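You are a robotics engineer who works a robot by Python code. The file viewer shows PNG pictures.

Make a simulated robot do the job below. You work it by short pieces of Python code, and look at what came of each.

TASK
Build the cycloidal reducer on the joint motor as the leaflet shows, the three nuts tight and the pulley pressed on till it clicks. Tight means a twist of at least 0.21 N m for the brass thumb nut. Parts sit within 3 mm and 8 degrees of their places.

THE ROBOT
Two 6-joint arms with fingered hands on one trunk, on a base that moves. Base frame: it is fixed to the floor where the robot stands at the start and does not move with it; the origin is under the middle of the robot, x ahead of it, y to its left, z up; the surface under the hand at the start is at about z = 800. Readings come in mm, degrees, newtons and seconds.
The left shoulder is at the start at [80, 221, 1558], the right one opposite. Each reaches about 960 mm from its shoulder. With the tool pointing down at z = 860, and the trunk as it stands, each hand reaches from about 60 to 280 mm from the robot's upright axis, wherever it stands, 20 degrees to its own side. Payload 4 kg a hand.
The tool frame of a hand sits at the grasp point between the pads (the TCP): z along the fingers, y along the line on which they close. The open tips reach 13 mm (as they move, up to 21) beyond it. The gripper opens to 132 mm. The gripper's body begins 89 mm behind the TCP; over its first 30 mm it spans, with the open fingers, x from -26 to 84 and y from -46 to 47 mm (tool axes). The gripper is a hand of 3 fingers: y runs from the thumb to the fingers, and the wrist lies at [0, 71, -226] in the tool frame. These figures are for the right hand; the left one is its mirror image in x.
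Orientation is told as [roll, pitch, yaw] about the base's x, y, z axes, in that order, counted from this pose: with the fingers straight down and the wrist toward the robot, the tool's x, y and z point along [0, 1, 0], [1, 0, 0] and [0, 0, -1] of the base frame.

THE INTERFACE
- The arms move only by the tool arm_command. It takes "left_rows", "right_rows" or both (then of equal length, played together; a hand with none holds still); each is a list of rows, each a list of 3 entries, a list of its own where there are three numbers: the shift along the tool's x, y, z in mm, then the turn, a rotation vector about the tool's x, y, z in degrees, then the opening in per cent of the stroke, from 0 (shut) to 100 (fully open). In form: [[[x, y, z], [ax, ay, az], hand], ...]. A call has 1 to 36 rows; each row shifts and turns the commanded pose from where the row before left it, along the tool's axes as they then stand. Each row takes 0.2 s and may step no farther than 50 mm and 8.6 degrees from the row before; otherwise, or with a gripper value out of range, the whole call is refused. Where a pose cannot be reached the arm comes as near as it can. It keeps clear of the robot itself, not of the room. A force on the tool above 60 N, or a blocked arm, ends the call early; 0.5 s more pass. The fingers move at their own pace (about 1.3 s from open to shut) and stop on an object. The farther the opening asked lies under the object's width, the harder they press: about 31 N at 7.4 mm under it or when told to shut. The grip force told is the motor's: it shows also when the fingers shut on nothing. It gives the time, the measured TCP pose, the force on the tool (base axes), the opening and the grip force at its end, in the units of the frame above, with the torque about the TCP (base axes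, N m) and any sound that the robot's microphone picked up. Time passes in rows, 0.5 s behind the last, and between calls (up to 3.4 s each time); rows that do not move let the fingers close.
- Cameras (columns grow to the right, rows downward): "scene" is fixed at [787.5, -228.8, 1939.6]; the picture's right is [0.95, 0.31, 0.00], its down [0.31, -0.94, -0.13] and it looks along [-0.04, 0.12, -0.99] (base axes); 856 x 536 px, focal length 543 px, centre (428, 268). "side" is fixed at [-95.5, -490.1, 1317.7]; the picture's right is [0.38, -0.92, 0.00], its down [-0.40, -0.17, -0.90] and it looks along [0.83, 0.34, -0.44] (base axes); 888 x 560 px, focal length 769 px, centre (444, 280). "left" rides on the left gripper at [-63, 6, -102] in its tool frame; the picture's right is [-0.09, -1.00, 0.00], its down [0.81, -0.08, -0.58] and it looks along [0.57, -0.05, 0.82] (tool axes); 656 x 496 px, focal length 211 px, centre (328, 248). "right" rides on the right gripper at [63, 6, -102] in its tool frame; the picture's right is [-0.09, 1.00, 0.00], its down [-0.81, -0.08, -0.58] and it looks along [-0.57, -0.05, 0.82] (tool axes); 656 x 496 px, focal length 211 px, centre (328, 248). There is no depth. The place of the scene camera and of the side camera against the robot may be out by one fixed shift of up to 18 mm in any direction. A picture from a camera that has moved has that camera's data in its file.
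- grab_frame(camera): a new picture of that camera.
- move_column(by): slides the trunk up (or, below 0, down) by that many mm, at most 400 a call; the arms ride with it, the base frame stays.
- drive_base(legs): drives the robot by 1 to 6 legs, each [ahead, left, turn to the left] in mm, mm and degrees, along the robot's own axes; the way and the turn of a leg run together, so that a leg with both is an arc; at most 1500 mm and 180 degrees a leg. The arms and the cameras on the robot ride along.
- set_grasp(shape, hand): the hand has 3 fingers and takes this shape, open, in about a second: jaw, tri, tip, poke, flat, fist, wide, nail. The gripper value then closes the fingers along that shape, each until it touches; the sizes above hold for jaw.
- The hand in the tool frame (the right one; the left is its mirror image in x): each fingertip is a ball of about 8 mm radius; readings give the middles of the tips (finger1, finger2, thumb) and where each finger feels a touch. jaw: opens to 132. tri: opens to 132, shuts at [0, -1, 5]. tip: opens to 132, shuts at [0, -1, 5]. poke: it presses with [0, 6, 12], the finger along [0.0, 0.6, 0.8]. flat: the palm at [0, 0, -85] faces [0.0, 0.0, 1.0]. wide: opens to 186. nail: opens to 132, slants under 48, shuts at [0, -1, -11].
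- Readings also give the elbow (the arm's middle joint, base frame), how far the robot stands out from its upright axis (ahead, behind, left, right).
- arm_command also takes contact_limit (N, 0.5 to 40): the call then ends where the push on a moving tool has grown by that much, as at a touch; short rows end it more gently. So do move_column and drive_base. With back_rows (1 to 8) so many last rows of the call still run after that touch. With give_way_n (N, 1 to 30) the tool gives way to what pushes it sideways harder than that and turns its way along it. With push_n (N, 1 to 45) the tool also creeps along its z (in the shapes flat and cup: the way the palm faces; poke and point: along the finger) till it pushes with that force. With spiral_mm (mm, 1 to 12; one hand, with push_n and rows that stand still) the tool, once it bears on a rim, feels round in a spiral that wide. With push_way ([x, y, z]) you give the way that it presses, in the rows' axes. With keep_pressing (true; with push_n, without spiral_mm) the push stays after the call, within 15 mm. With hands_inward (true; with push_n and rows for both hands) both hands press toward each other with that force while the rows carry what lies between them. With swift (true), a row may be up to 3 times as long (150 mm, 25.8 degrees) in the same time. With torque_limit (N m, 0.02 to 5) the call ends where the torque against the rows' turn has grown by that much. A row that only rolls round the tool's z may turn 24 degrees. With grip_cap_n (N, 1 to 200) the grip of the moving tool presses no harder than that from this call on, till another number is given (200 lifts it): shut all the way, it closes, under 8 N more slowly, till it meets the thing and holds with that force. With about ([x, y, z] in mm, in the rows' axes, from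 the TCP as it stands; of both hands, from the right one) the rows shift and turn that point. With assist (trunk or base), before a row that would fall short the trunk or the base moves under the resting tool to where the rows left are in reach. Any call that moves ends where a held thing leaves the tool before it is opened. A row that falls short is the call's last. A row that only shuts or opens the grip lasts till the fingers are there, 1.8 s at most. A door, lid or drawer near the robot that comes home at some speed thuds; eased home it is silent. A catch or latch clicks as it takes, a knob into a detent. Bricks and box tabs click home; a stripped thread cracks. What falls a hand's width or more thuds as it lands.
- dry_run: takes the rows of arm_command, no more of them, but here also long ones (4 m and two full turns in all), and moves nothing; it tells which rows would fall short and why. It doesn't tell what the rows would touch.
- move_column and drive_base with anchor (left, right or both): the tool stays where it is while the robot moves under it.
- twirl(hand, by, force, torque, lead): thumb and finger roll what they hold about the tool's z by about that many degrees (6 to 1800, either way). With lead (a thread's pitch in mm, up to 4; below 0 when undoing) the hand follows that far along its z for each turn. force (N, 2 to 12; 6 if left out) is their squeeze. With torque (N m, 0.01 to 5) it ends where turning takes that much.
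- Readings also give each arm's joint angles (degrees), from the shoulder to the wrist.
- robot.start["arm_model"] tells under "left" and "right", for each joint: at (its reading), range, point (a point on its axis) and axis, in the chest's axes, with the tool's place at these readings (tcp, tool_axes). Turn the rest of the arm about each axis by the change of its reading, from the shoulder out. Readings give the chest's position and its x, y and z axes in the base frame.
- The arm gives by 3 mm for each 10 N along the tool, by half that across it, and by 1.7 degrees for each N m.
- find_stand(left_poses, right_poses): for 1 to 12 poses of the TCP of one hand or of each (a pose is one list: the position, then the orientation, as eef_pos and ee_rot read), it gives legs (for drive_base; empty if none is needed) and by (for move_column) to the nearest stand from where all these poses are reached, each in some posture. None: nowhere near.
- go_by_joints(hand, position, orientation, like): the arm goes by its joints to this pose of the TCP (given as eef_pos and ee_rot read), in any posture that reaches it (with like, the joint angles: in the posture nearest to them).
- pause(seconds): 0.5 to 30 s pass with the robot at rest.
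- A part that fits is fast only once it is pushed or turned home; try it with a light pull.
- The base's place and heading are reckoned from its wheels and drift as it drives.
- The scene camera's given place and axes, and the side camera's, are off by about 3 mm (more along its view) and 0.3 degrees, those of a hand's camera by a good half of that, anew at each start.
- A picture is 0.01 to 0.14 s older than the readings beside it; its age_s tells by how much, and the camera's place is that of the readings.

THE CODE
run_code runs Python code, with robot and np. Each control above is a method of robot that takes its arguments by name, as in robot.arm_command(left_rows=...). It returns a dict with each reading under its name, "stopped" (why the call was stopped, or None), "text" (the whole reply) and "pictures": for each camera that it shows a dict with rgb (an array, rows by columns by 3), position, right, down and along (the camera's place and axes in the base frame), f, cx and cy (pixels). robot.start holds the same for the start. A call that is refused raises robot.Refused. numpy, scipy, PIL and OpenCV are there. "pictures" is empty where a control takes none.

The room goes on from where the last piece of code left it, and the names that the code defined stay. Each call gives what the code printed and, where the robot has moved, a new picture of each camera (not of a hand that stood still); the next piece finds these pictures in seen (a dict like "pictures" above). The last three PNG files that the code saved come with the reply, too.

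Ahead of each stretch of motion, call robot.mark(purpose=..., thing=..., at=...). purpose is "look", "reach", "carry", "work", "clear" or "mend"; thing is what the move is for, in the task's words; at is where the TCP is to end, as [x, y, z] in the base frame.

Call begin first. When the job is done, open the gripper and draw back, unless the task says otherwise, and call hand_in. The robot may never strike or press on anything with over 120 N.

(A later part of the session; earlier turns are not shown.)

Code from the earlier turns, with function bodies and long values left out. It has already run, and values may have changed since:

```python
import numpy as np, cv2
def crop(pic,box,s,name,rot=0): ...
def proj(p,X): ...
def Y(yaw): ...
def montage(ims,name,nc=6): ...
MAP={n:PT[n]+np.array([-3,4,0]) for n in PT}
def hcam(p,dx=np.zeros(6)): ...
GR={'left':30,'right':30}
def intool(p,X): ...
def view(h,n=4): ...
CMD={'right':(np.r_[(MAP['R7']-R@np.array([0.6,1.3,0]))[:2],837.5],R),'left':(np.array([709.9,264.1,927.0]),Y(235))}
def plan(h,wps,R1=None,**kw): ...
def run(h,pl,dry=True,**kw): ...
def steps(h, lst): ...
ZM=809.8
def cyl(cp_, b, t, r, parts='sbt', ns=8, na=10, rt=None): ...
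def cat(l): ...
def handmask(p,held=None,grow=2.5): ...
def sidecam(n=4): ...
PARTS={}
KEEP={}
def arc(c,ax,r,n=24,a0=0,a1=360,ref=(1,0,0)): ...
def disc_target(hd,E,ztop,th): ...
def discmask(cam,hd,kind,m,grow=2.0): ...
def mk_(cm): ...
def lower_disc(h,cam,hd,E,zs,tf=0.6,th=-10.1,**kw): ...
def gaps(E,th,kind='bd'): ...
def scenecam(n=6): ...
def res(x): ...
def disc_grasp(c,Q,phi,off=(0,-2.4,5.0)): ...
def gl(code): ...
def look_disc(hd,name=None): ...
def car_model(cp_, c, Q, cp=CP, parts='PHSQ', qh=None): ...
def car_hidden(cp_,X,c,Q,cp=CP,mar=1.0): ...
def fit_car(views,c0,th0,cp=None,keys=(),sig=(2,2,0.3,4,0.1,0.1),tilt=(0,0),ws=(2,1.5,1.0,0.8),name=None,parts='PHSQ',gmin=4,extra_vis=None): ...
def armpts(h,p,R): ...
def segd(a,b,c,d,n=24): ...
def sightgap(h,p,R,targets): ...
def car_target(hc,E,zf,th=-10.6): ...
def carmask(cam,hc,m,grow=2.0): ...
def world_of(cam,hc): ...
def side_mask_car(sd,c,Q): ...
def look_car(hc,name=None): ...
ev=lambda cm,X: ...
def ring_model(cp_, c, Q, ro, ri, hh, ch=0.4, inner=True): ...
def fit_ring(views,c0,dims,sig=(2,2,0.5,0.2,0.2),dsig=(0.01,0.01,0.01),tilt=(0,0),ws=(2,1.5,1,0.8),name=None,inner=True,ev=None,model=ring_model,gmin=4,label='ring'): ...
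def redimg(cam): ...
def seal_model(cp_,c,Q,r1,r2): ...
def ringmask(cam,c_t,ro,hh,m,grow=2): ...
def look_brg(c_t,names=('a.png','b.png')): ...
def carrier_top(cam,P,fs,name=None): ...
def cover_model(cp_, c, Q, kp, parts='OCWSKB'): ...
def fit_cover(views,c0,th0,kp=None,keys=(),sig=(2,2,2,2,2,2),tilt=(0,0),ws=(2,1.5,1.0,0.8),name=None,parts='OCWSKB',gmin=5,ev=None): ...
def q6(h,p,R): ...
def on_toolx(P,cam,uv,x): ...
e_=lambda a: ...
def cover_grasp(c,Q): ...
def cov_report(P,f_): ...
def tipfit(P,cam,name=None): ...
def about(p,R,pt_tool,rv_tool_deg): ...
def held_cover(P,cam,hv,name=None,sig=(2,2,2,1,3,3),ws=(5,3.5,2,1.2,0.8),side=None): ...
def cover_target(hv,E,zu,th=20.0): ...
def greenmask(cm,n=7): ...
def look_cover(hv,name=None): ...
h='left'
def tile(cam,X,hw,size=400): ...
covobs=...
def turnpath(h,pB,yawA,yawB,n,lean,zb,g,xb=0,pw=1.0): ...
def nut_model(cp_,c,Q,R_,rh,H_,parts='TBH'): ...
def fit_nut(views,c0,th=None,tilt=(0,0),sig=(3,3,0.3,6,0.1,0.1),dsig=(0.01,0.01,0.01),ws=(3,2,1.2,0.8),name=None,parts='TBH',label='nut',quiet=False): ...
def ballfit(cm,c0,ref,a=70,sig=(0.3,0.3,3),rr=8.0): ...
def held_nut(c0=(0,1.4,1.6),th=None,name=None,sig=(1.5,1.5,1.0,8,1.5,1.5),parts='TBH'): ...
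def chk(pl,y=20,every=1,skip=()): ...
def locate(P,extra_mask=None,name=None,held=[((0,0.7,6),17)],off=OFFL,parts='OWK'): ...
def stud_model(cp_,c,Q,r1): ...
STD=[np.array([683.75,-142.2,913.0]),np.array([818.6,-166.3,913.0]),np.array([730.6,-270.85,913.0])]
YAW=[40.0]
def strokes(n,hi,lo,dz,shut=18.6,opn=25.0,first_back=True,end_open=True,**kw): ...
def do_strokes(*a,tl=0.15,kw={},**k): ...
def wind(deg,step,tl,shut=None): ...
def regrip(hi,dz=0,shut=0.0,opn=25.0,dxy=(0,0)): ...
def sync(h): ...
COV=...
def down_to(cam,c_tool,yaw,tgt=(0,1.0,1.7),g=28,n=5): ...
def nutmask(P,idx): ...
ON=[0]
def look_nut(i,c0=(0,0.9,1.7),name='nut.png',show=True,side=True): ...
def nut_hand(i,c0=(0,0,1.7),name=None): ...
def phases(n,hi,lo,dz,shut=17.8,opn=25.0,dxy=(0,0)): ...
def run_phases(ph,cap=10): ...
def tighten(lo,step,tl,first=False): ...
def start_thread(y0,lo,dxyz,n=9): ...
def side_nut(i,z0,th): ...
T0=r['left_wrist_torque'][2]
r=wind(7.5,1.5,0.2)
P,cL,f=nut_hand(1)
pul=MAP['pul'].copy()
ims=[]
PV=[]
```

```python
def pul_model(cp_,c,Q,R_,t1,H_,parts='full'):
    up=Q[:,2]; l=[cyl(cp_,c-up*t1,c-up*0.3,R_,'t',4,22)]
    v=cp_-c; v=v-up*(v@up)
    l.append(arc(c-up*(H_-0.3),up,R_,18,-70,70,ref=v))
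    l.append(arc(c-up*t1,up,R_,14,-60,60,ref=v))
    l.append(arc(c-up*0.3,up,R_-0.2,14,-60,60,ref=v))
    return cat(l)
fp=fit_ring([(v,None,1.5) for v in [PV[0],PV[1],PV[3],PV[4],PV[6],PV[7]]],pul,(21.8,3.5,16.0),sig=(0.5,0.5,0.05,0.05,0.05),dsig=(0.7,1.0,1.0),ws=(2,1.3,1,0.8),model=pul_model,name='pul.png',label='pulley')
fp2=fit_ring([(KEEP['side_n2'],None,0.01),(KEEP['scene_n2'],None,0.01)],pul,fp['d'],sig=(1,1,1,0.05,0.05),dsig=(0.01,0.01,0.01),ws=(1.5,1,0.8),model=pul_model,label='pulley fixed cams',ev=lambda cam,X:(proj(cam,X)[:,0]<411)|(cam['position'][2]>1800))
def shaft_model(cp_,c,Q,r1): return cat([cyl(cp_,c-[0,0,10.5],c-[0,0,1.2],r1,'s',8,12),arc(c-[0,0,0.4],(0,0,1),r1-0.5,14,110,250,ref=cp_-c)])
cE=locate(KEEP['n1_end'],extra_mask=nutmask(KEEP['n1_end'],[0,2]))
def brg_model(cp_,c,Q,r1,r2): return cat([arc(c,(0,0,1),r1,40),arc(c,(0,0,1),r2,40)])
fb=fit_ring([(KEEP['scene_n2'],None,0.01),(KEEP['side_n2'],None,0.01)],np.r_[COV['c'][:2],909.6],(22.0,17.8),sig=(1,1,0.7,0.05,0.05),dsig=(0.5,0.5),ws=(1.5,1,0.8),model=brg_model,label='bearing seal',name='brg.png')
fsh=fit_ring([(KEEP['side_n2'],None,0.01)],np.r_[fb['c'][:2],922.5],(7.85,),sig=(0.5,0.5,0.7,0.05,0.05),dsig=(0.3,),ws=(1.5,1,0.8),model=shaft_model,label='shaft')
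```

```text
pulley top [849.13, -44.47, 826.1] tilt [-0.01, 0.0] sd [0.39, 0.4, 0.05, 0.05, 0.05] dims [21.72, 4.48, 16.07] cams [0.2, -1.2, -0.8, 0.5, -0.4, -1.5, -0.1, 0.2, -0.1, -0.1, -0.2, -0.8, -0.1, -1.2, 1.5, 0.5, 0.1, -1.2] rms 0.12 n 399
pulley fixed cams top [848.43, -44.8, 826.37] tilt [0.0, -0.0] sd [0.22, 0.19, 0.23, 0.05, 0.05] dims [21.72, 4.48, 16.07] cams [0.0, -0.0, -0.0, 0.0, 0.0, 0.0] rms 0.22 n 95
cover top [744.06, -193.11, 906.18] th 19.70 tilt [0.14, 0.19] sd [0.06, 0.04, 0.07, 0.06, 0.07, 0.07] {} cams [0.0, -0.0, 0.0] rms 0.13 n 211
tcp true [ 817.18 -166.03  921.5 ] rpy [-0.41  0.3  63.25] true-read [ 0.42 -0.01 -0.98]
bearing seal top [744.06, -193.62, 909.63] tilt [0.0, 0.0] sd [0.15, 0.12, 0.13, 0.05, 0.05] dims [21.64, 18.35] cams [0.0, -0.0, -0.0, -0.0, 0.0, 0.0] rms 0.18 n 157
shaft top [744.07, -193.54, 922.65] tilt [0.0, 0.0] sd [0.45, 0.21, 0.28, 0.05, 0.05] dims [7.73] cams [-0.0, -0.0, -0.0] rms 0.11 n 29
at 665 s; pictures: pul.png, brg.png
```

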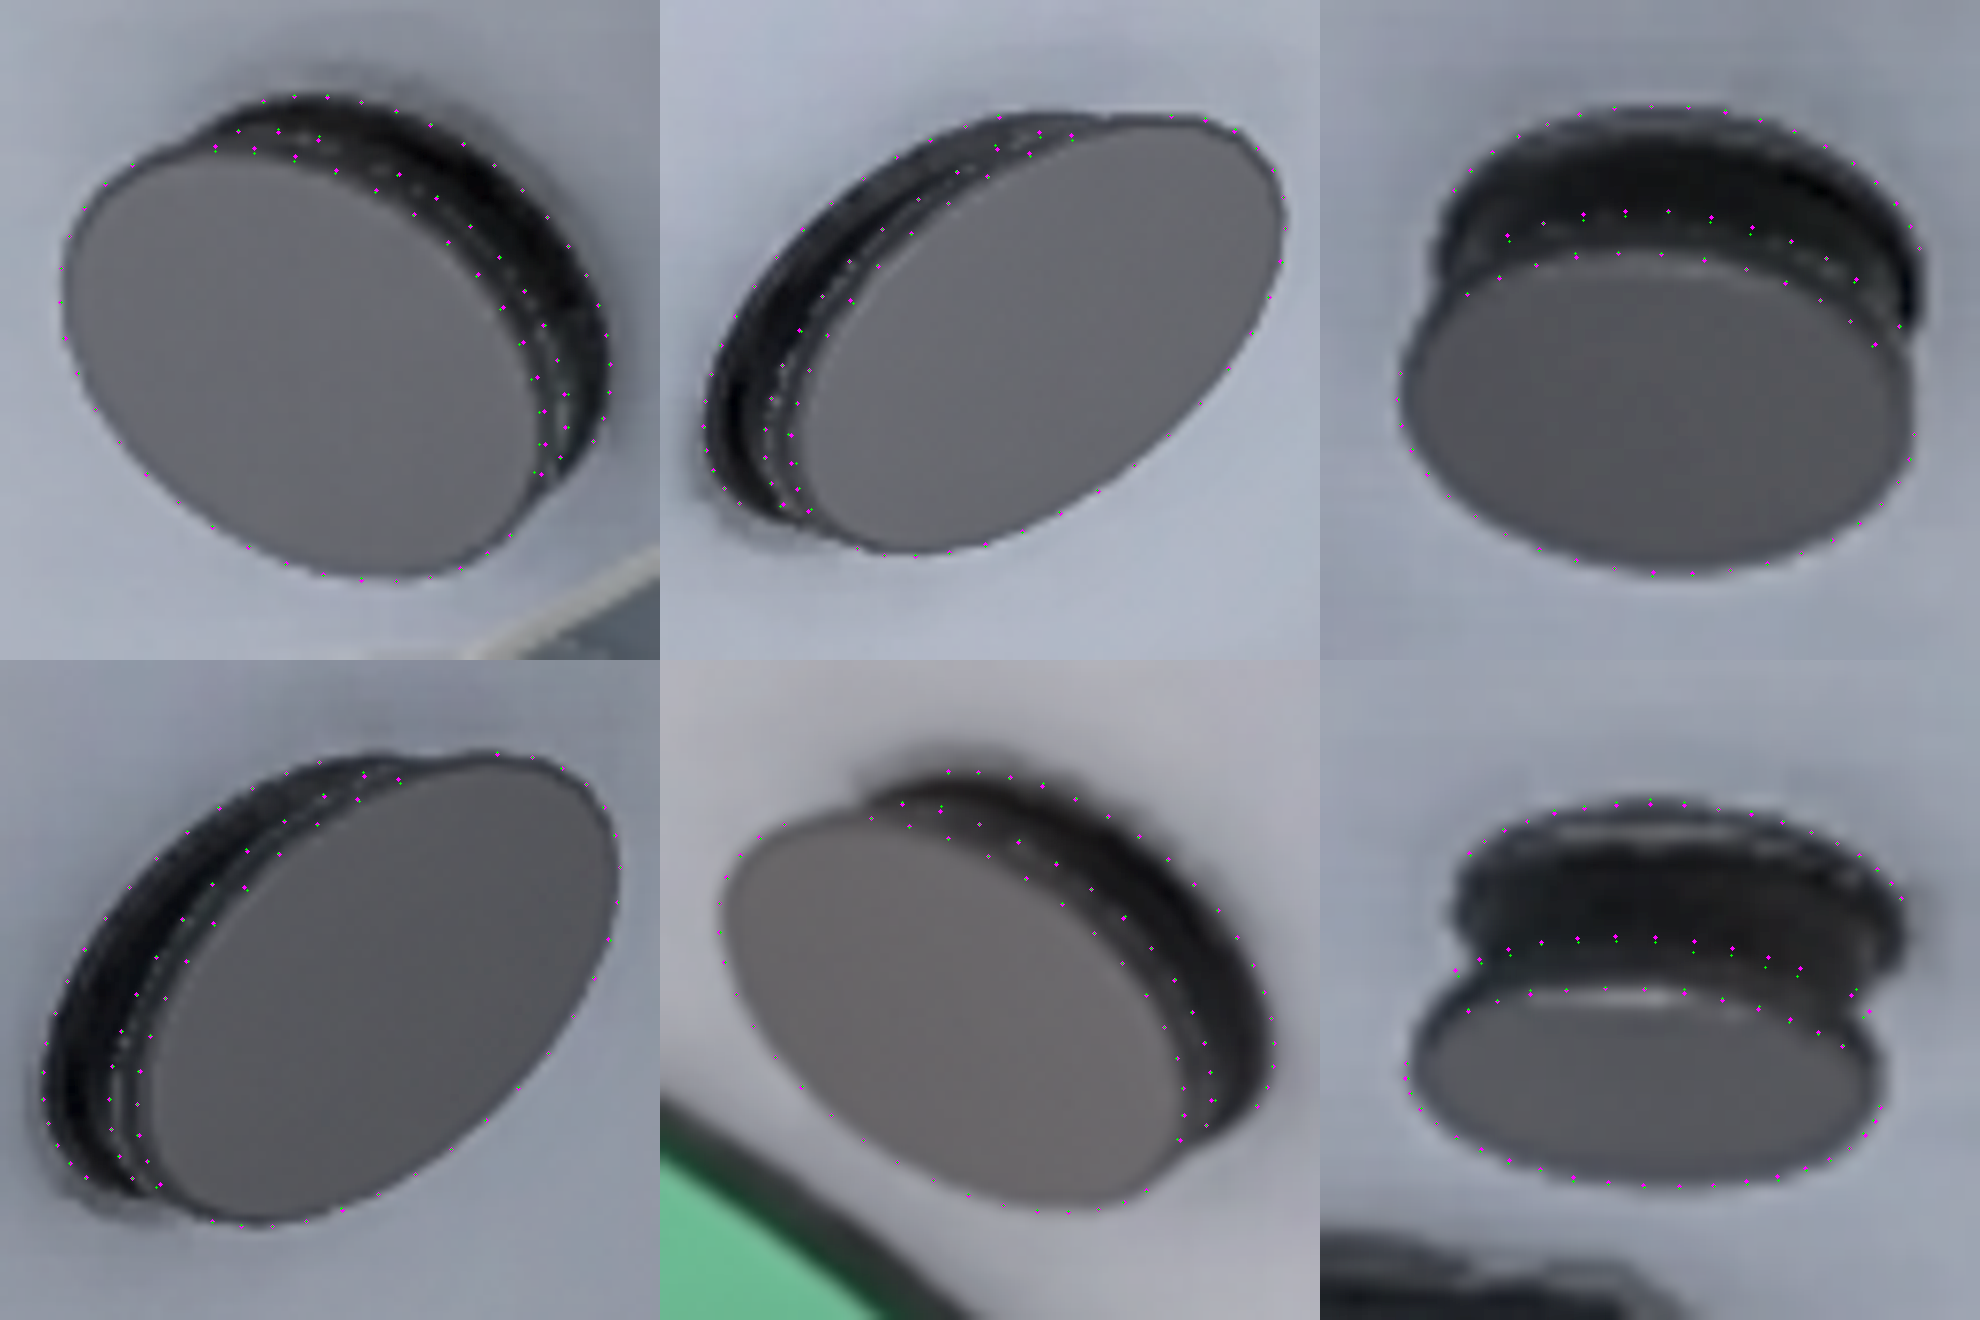

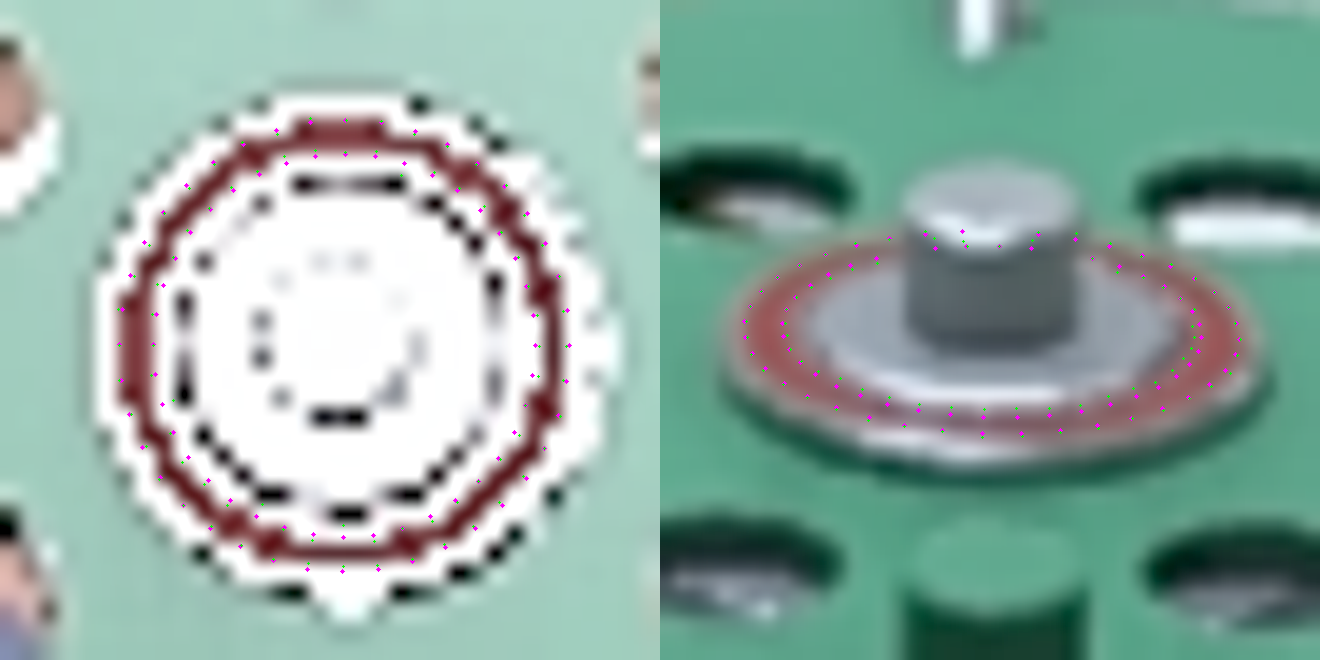

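```python
SH=np.array([744.0,-193.6,922.6]); PD=(21.75,4.2,16.0)
sync(h); p0,R1=CMD[h]
pul=np.array([848.9,-44.6,826.1]); pH=np.r_[pul[:2]+[-0.3,-1.5],853]
GR[h]=28.0
pl=plan(h,[p0+[0,0,34],[840,-75,945],pH+[0,0,25],pH],Y(92),g=41,fillet=[22,40,20],n=12,rot_win=(0.2,0.85),g_win=(0.2,0.7))
pl=([(p0,R1,28.0)]+pl[0],pl[1])
chk(pl,y=33,skip=('nut1',))
robot.mark(purpose='reach',thing='pulley',at=[float(pul[0]),float(pul[1]),828.0])
r=run(h,pl,grip_cap_n=7)
P=view(h); KEEP['pul0']=P; cam=hcam(P); cam['tcp']=P['tcp']
fP=fit_ring([(cam,handmask(P,None,1),0.001)],pul+[0,-1,1.2],PD,sig=(3,3,0.01,0.05,0.05),ws=(4,2.5,1.5,1,0.8),model=pul_model,name='pul.png',label='pulley')
print('in tool',intool(cam,fP['c']))
f2=fit_ring([(cam,handmask(P,None,1),0.001)],fP['c'],PD,sig=(3,3,3,0.05,0.05),ws=(2,1.5,1,0.8),model=pul_model,label='pulley by size')
print('in tool',intool(cam,f2['c']))
sd=sidecam(8); sc=scenecam(8); KEEP['side_n3']=sd; KEEP['scene_n3']=sc; crop(sd,(370,190,575,330),6,'side.png')
```

```text
[817.0, -166.0, 922.0] [-23.0, 23.0, 70.0, 40.0, -88.0, 96.0] step 0 0.0 mg 27 g 28 2 cover
[817.0, -166.0, 927.0] [-23.0, 23.0, 70.0, 40.0, -88.0, 97.0] step 4 0.0 mg 27 g 28 5 cover
[817.0, -166.0, 938.0] [-23.0, 22.0, 72.0, 40.0, -90.0, 98.0] step 11 0.0 mg 25 g 28 16 cover
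[819.0, -156.0, 951.0] [-22.0, 22.0, 76.0, 40.0, -92.0, 100.0] step 16 1.4 mg 23 g 29 28 stud1
[825.0, -136.0, 953.0] [-20.0, 20.0, 79.0, 40.0, -92.0, 101.0] step 21 3.2 mg 23 g 31 24 stud1
[830.0, -112.0, 950.0] [-17.0, 18.0, 81.0, 40.0, -91.0, 103.0] step 24 4.0 mg 24 g 34 26 stud1
[837.0, -88.0, 942.0] [-15.0, 16.0, 82.0, 39.0, -90.0, 104.0] step 26 4.5 mg 25 g 36 27 cover
[842.0, -69.0, 926.0] [-13.0, 15.0, 81.0, 39.0, -86.0, 104.0] step 26 4.6 mg 29 g 38 30 cover
[845.0, -58.0, 905.0] [-11.0, 14.0, 79.0, 39.0, -82.0, 105.0] step 24 4.4 mg 33 g 40 32 cover
[847.0, -50.0, 885.0] [-11.0, 13.0, 77.0, 38.0, -78.0, 105.0] step 21 3.8 mg 37 g 41 31 cover
[848.0, -47.0, 868.0] [-10.0, 13.0, 74.0, 38.0, -74.0, 105.0] step 17 2.8 mg 41 g 41 27 pul
[849.0, -46.0, 857.0] [-10.0, 14.0, 72.0, 39.0, -72.0, 104.0] step 11 0.4 mg 43 g 41 16 pul
[849.0, -46.0, 853.0] [-10.0, 14.0, 71.0, 39.0, -72.0, 104.0] step 4 0.0 mg 43 g 41 12 pul
t 669.3 left meas [850.6, -48.0, 851.7] rpy [0.3, -0.0, 91.0] meas-aim [2.0, -1.9, -1.3] F [-0.7, 0.1, 0.0] T [0.01, 0.03, 0.0] gap 53.5 grip 0.1 tips [[-11.8, 34.8, 4.7], [12.3, 34.3, 5.4], [0.1, -36.6, 3.7]] 
pulley top [849.1, -44.68, 827.3] tilt [0.0, -0.0] sd [0.07, 0.08, 0.01, 0.05, 0.05] dims [21.75, 4.2, 16.0] cams [-0.0, -0.0, 0.0] rms 0.16 n 64
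in tool [ 1.352  3.294 24.443]
pulley by size top [848.85, -44.67, 826.65] tilt [0.0, 0.0] sd [0.14, 0.07, 0.32, 0.05, 0.05] dims [21.75, 4.2, 16.0] cams [0.0, -0.0, 0.0] rms 0.13 n 63
in tool [ 1.606  3.313 25.095]
at 669 s; pictures: scene, left, side, pul.png, side.png
```

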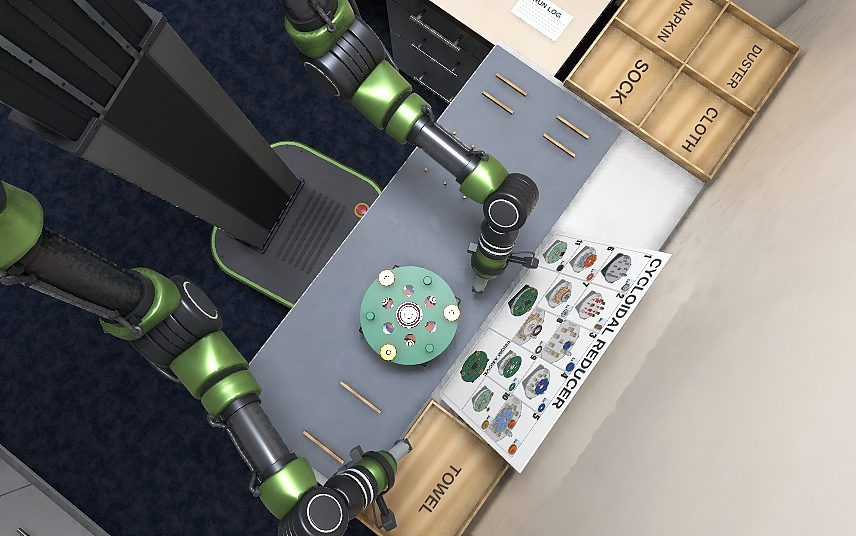

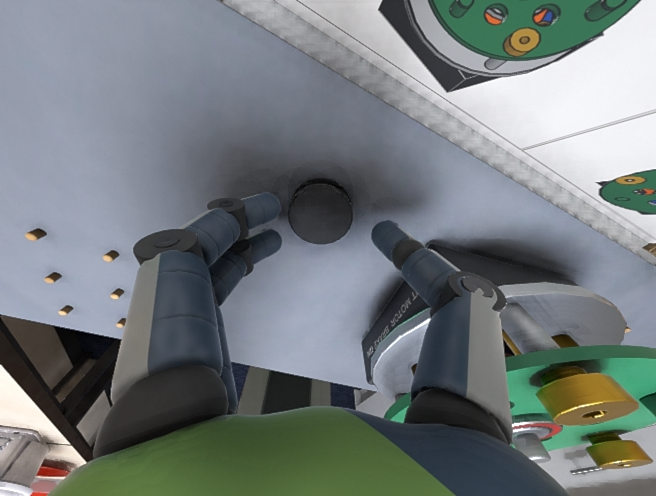

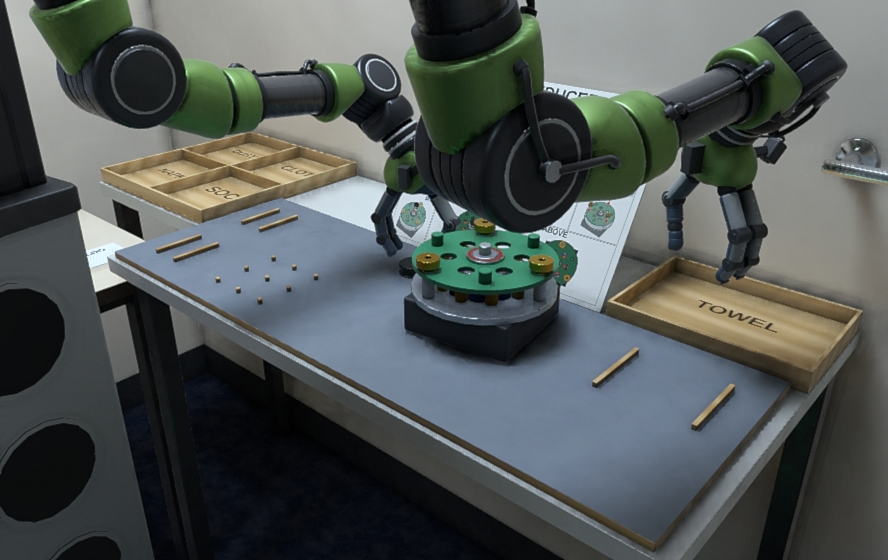

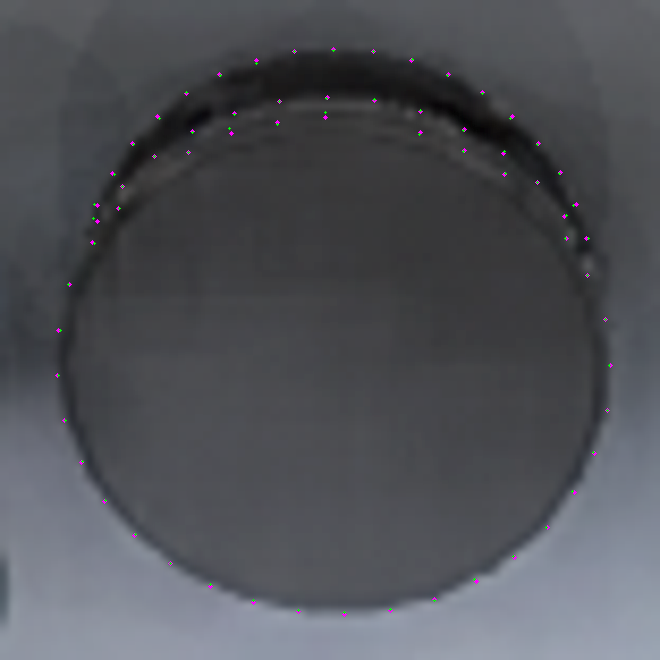

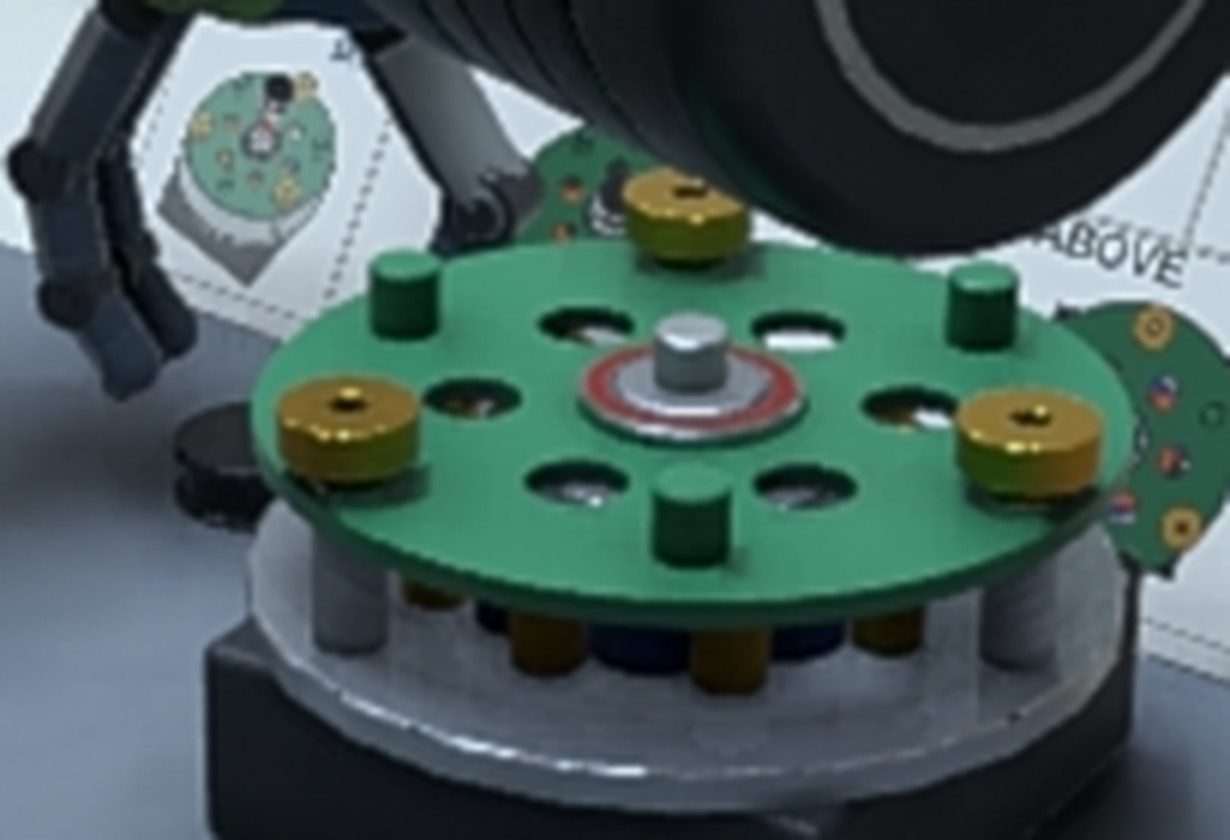

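```python
pl,p1=down_to(cam,(1.5,3.3,24.7),91,tgt=(0,0.5,1.4),g=41,n=5)
robot.mark(purpose='reach',thing='pulley',at=[float(v) for v in p1])
r=run(h,pl)
P=view(h); cam1=hcam(P); cam1['tcp']=P['tcp']
f1=fit_ring([(cam1,handmask(P,None,1),0.001)],fP['c']-[0,0,0.25],PD,sig=(3,3,0.01,0.05,0.05),ws=(3,2,1.5,1,0.8),model=pul_model,label='pulley')
print('in tool',intool(cam1,f1['c']))
f3=fit_ring([(cam1,handmask(P,None,1),0.001)],f1['c'],PD,sig=(3,3,3,0.05,0.05),ws=(2,1.5,1,0.8),model=pul_model,label='pulley by size',name='pul.png')
print('in tool',intool(cam1,f3['c']))
OVG=P['rgb']; crop(dict(rgb=(255*(P['rgb']/255.)**0.7).astype(np.uint8)),(220,130,440,350),4.5,'hand.png')
```

```text
t 670.8 left meas [848.2, -44.6, 828.6] rpy [-0.2, -0.1, 91.4] meas-aim [1.3, -1.2, -1.1] F [1.4, 0.4, 0.5] T [0.04, 0.02, 0.03] gap 53.5 grip 0.0 tips [[-11.8, 34.8, 4.7], [12.3, 34.3, 5.4], [0.1, -36.6, 3.7]] 
pulley top [848.67, -44.65, 827.05] tilt [-0.0, -0.0] sd [0.06, 0.07, 0.01, 0.05, 0.05] dims [21.75, 4.2, 16.0] cams [0.0, -0.0, 0.0] rms 0.14 n 65
in tool [-0.483 -0.115  1.585]
pulley by size top [848.48, -44.65, 826.68] tilt [-0.0, 0.0] sd [0.12, 0.07, 0.24, 0.05, 0.05] dims [21.75, 4.2, 16.0] cams [0.0, -0.0, 0.0] rms 0.13 n 64
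in tool [-0.299 -0.107  1.951]
at 671 s; pictures: scene, left, side, pul.png, hand.png
```

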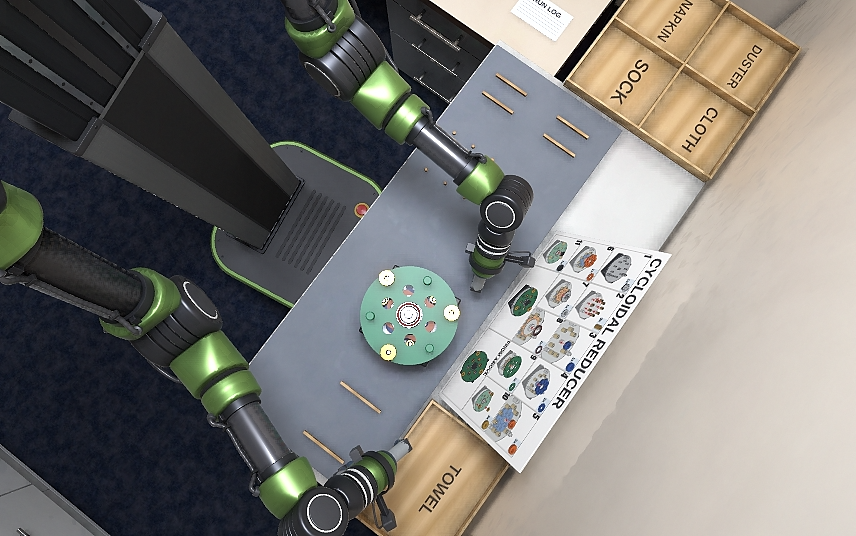

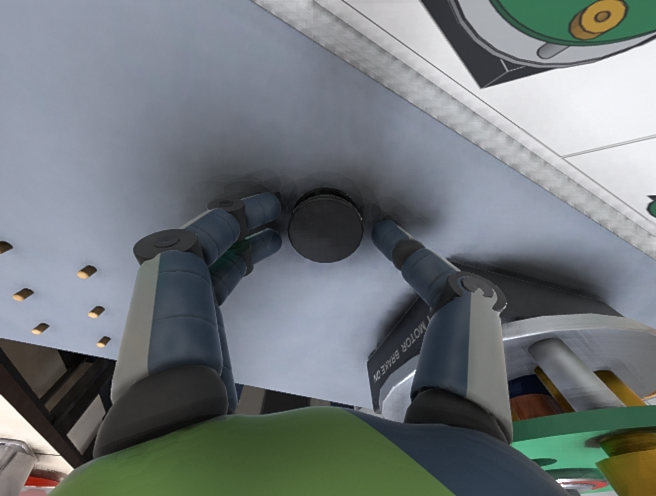

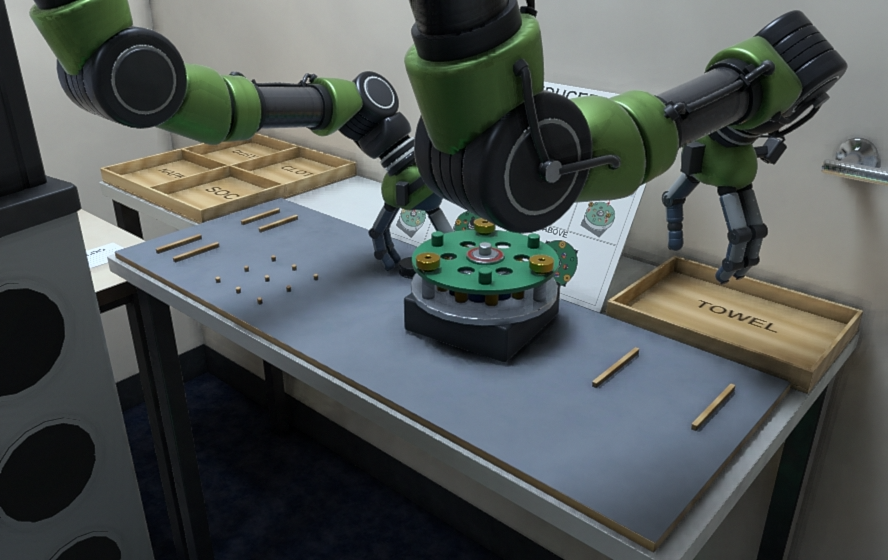

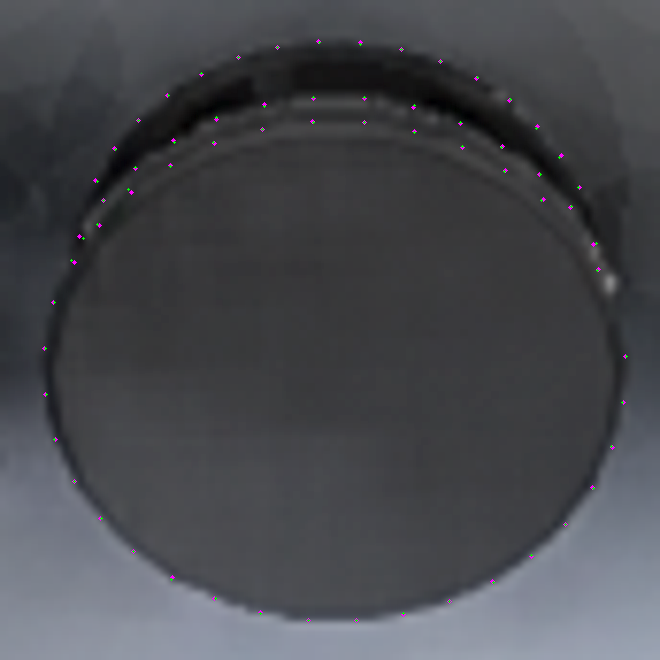

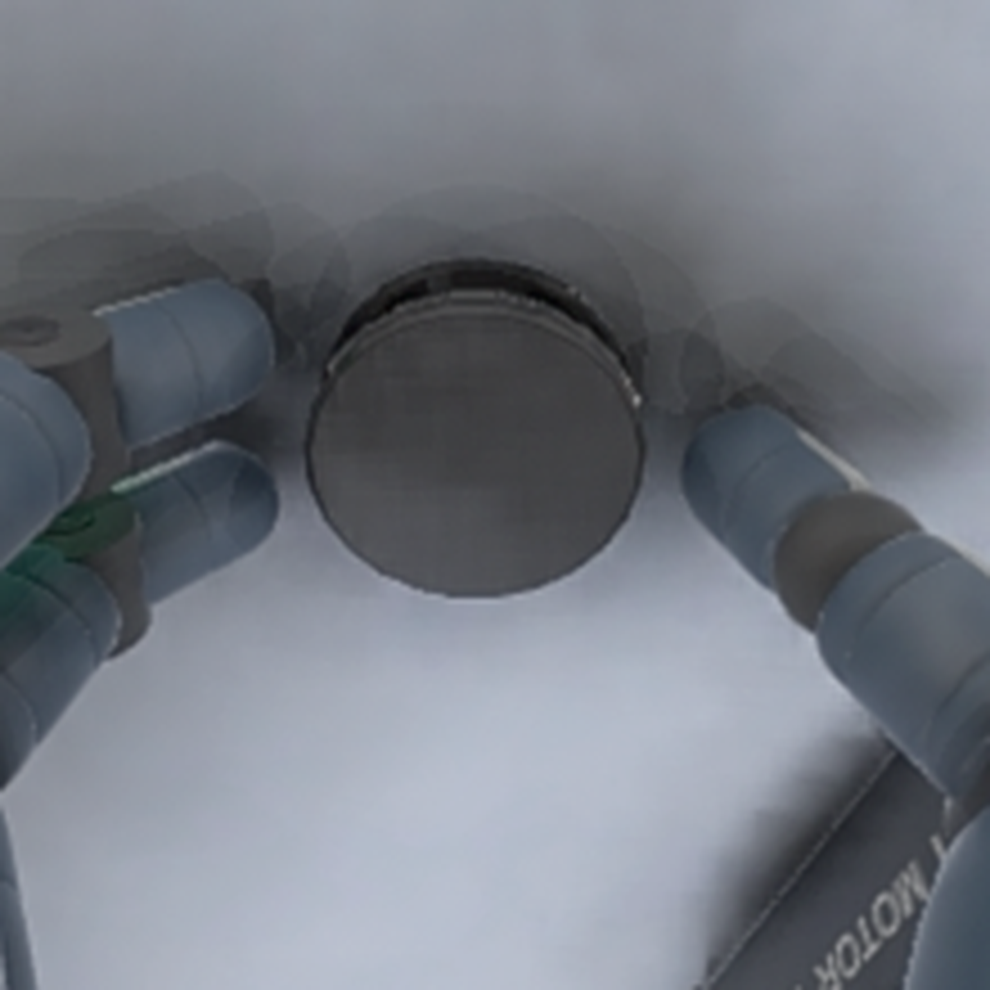

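```python
r=run(h,steps(h,[(None,None,0)]),grip_cap_n=8)
def held_pul(c0,name='pul.png',cam=None,P=None,side=None,sig=(1.5,1.5,0.8,2,2)):
    if P is None: P=view(h); cam=hcam(P); cam['tcp']=P['tcp']
    t,R=cam['tcp']
    f=fit_ring([(cam,handmask(P,None,0.5),0.001 if side is None else 0.05)]+([] if side is None else [side]),t+R@np.array(c0,float),PD,sig=sig,ws=(2.5,1.8,1.2,0.8),model=pul_model,name=name,label='pulley')
    c=intool(cam,f['c']); up=R.T@f['Q'][:,2]; print('in tool',np.round(c,2),'axis lean in tool (deg)',np.round(np.degrees(-up[:2]),2))
    return P,cam,dict(c=c,Q=R.T@f['Q'],w=f)
P,cam1,hp=held_pul((-0.3,0.2,1.7))
PARTS.pop('pul',None)
p0,R1=CMD[h]
pS=np.r_[SH[:2]+[-0.5,-0.5],948.0]
pl=plan(h,[p0+[0,0,95],[800,-115,965],np.r_[pS[0]+10,pS[1]+14,962],pS],Y(90),fillet=[55,30,12],n=13,rot_win=(0.2,0.8))
chk(pl,y=28)
```

```text
t 672.2 left meas [848.3, -44.6, 828.5] rpy [-0.2, -0.0, 91.4] meas-aim [1.4, -1.3, -1.2] F [-1.3, 1.0, -0.2] T [-0.05, -0.01, 0.02] gap 37.1 grip 7.8 tips [[-11.8, 26.2, 5.0], [12.0, 26.2, 5.2], [0.4, -25.7, 4.1]] {'left_mean force': [-0.05, -0.11, 0.08], 'left_touch': [[-10.1, 20.5, 2.0], [8.7, 21.1, 1.8], [-0.4, -20.0, 1.0]], 'right_mean force': [-0.08, 0.1, 0.0]}
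pulley top [849.24, -43.66, 827.87] tilt [-0.57, 5.74] sd [0.14, 0.12, 0.31, 0.68, 0.46] dims [21.75, 4.2, 16.0] cams [-0.0, -0.0, -0.0] rms 0.18 n 47
in tool [-0.93  0.95  0.66] axis lean in tool (deg) [ 5.92 -0.47]
[847.0, -43.0, 834.0] [-10.0, 14.0, 68.0, 40.0, -69.0, 102.0] step 5 0.0 mg 46 g 0 31 motor
[847.0, -43.0, 848.0] [-10.0, 13.0, 71.0, 39.0, -71.0, 103.0] step 13 0.0 mg 44 g 0 34 cover
[847.0, -43.0, 867.0] [-10.0, 13.0, 75.0, 38.0, -74.0, 106.0] step 20 0.1 mg 41 g 0 35 cover
[846.0, -45.0, 893.0] [-10.0, 12.0, 80.0, 38.0, -77.0, 108.0] step 25 0.2 mg 38 g 0 41 cover
[840.0, -54.0, 920.0] [-12.0, 12.0, 85.0, 37.0, -80.0, 112.0] step 29 0.3 mg 35 g 0 43 cover
[827.0, -73.0, 941.0] [-15.0, 11.0, 89.0, 36.0, -82.0, 116.0] step 31 0.3 mg 33 g 0 34 cover
[812.0, -97.0, 955.0] [-18.0, 11.0, 92.0, 35.0, -82.0, 120.0] step 32 0.3 mg 33 g 0 27 nut1
[794.0, -122.0, 962.0] [-22.0, 11.0, 93.0, 33.0, -81.0, 124.0] step 31 0.3 mg 34 g 0 27 nut1
[778.0, -146.0, 964.0] [-26.0, 11.0, 93.0, 32.0, -80.0, 127.0] step 29 0.3 mg 35 g 0 26 knob
[763.0, -167.0, 963.0] [-29.0, 11.0, 93.0, 31.0, -78.0, 129.0] step 25 0.2 mg 37 g 0 25 shaft
[752.0, -182.0, 959.0] [-31.0, 11.0, 92.0, 30.0, -76.0, 131.0] step 20 0.1 mg 39 g 0 21 shaft
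[746.0, -191.0, 951.0] [-33.0, 11.0, 91.0, 29.0, -74.0, 132.0] step 13 0.0 mg 40 g 0 17 shaft
[744.0, -194.0, 948.0] [-33.0, 11.0, 90.0, 29.0, -74.0, 132.0] step 5 0.0 mg 40 g 0 16 shaft
at 672 s; pictures: scene, left, side, pul.png
```

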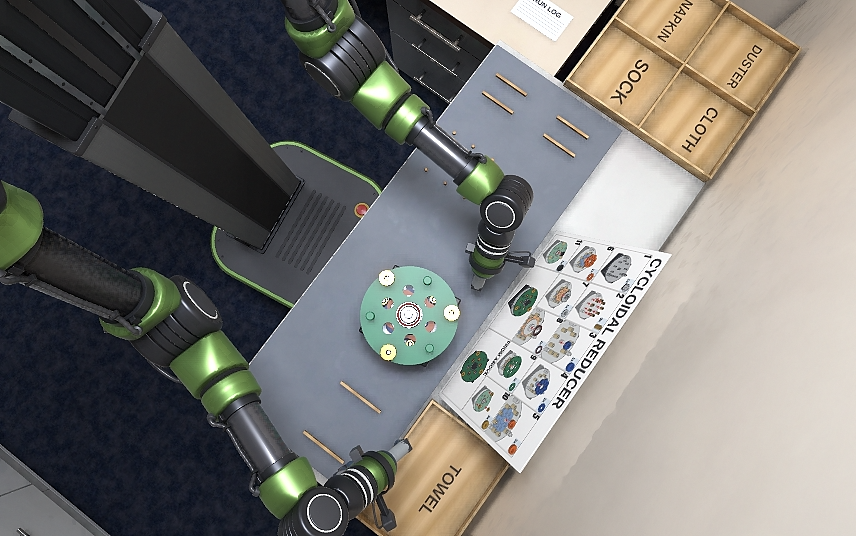

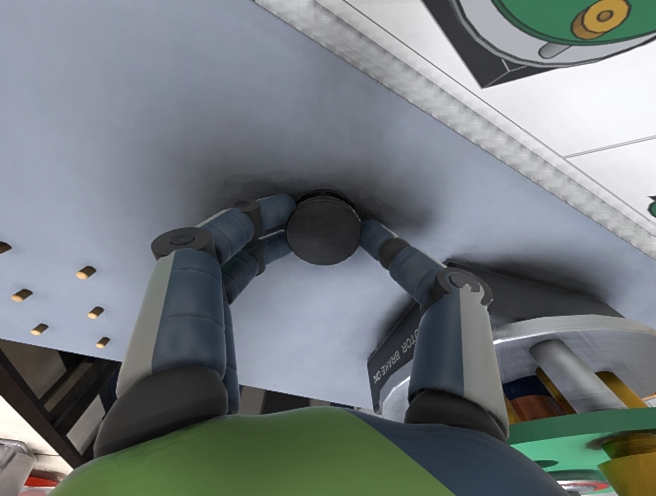

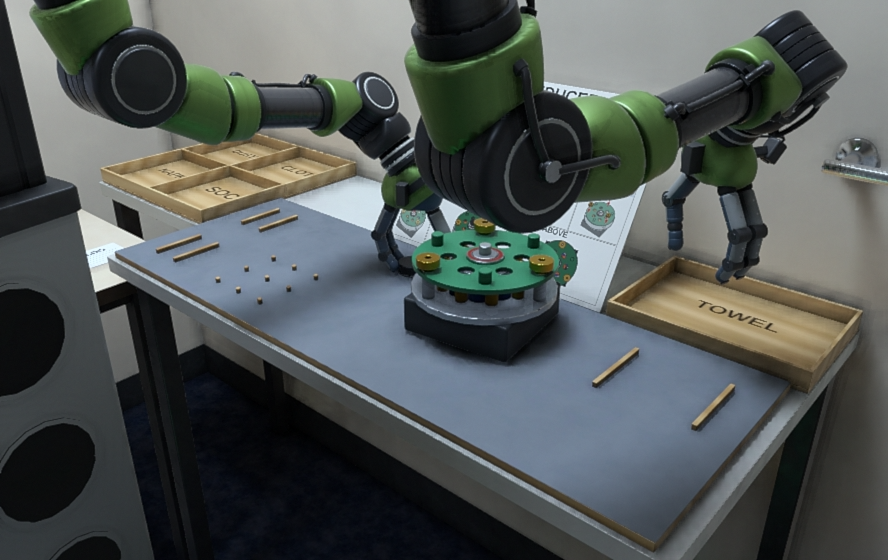

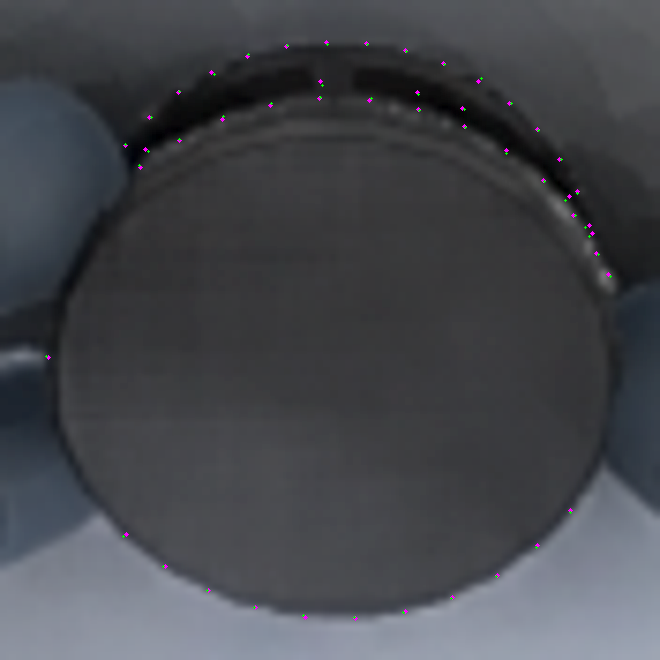

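```python
for z in (-2.2,-1.2,-0.2):
    _,_,hp=held_pul((-0.3,0.7,z),cam=cam1,P=P,name='pul.png' if z==-1.2 else None)
    if z==-1.2: hp0=hp
hp=hp0
sd=sidecam(8); crop(dict(rgb=(255*(sd['rgb']/255.)**0.6).astype(np.uint8)),(375,235,435,295),15,'side.png')
crop(dict(rgb=(255*(P['rgb']/255.)**0.55).astype(np.uint8)),(265,170,385,290),9,'hand.png')
```

```text
pulley top [848.78, -43.58, 829.27] tilt [-0.06, 0.3] sd [0.14, 0.11, 0.33, 0.69, 0.45] dims [21.75, 4.2, 16.0] cams [-0.0, -0.0, 0.0] rms 0.14 n 49
in tool [-0.47  1.04 -0.74] axis lean in tool (deg) [ 0.49 -0.1 ]
pulley top [848.68, -43.62, 829.0] tilt [-0.04, 0.54] sd [0.14, 0.11, 0.31, 0.67, 0.45] dims [21.75, 4.2, 16.0] cams [-0.0, -0.0, 0.0] rms 0.13 n 49
in tool [-0.38  1.   -0.47] axis lean in tool (deg) [ 0.72 -0.07]
pulley top [848.58, -43.66, 828.71] tilt [-0.09, 0.83] sd [0.14, 0.11, 0.31, 0.68, 0.44] dims [21.75, 4.2, 16.0] cams [0.0, -0.0, 0.0] rms 0.12 n 49
in tool [-0.28  0.97 -0.18] axis lean in tool (deg) [ 1.01 -0.11]
at 672 s; pictures: pul.png, side.png, hand.png
```

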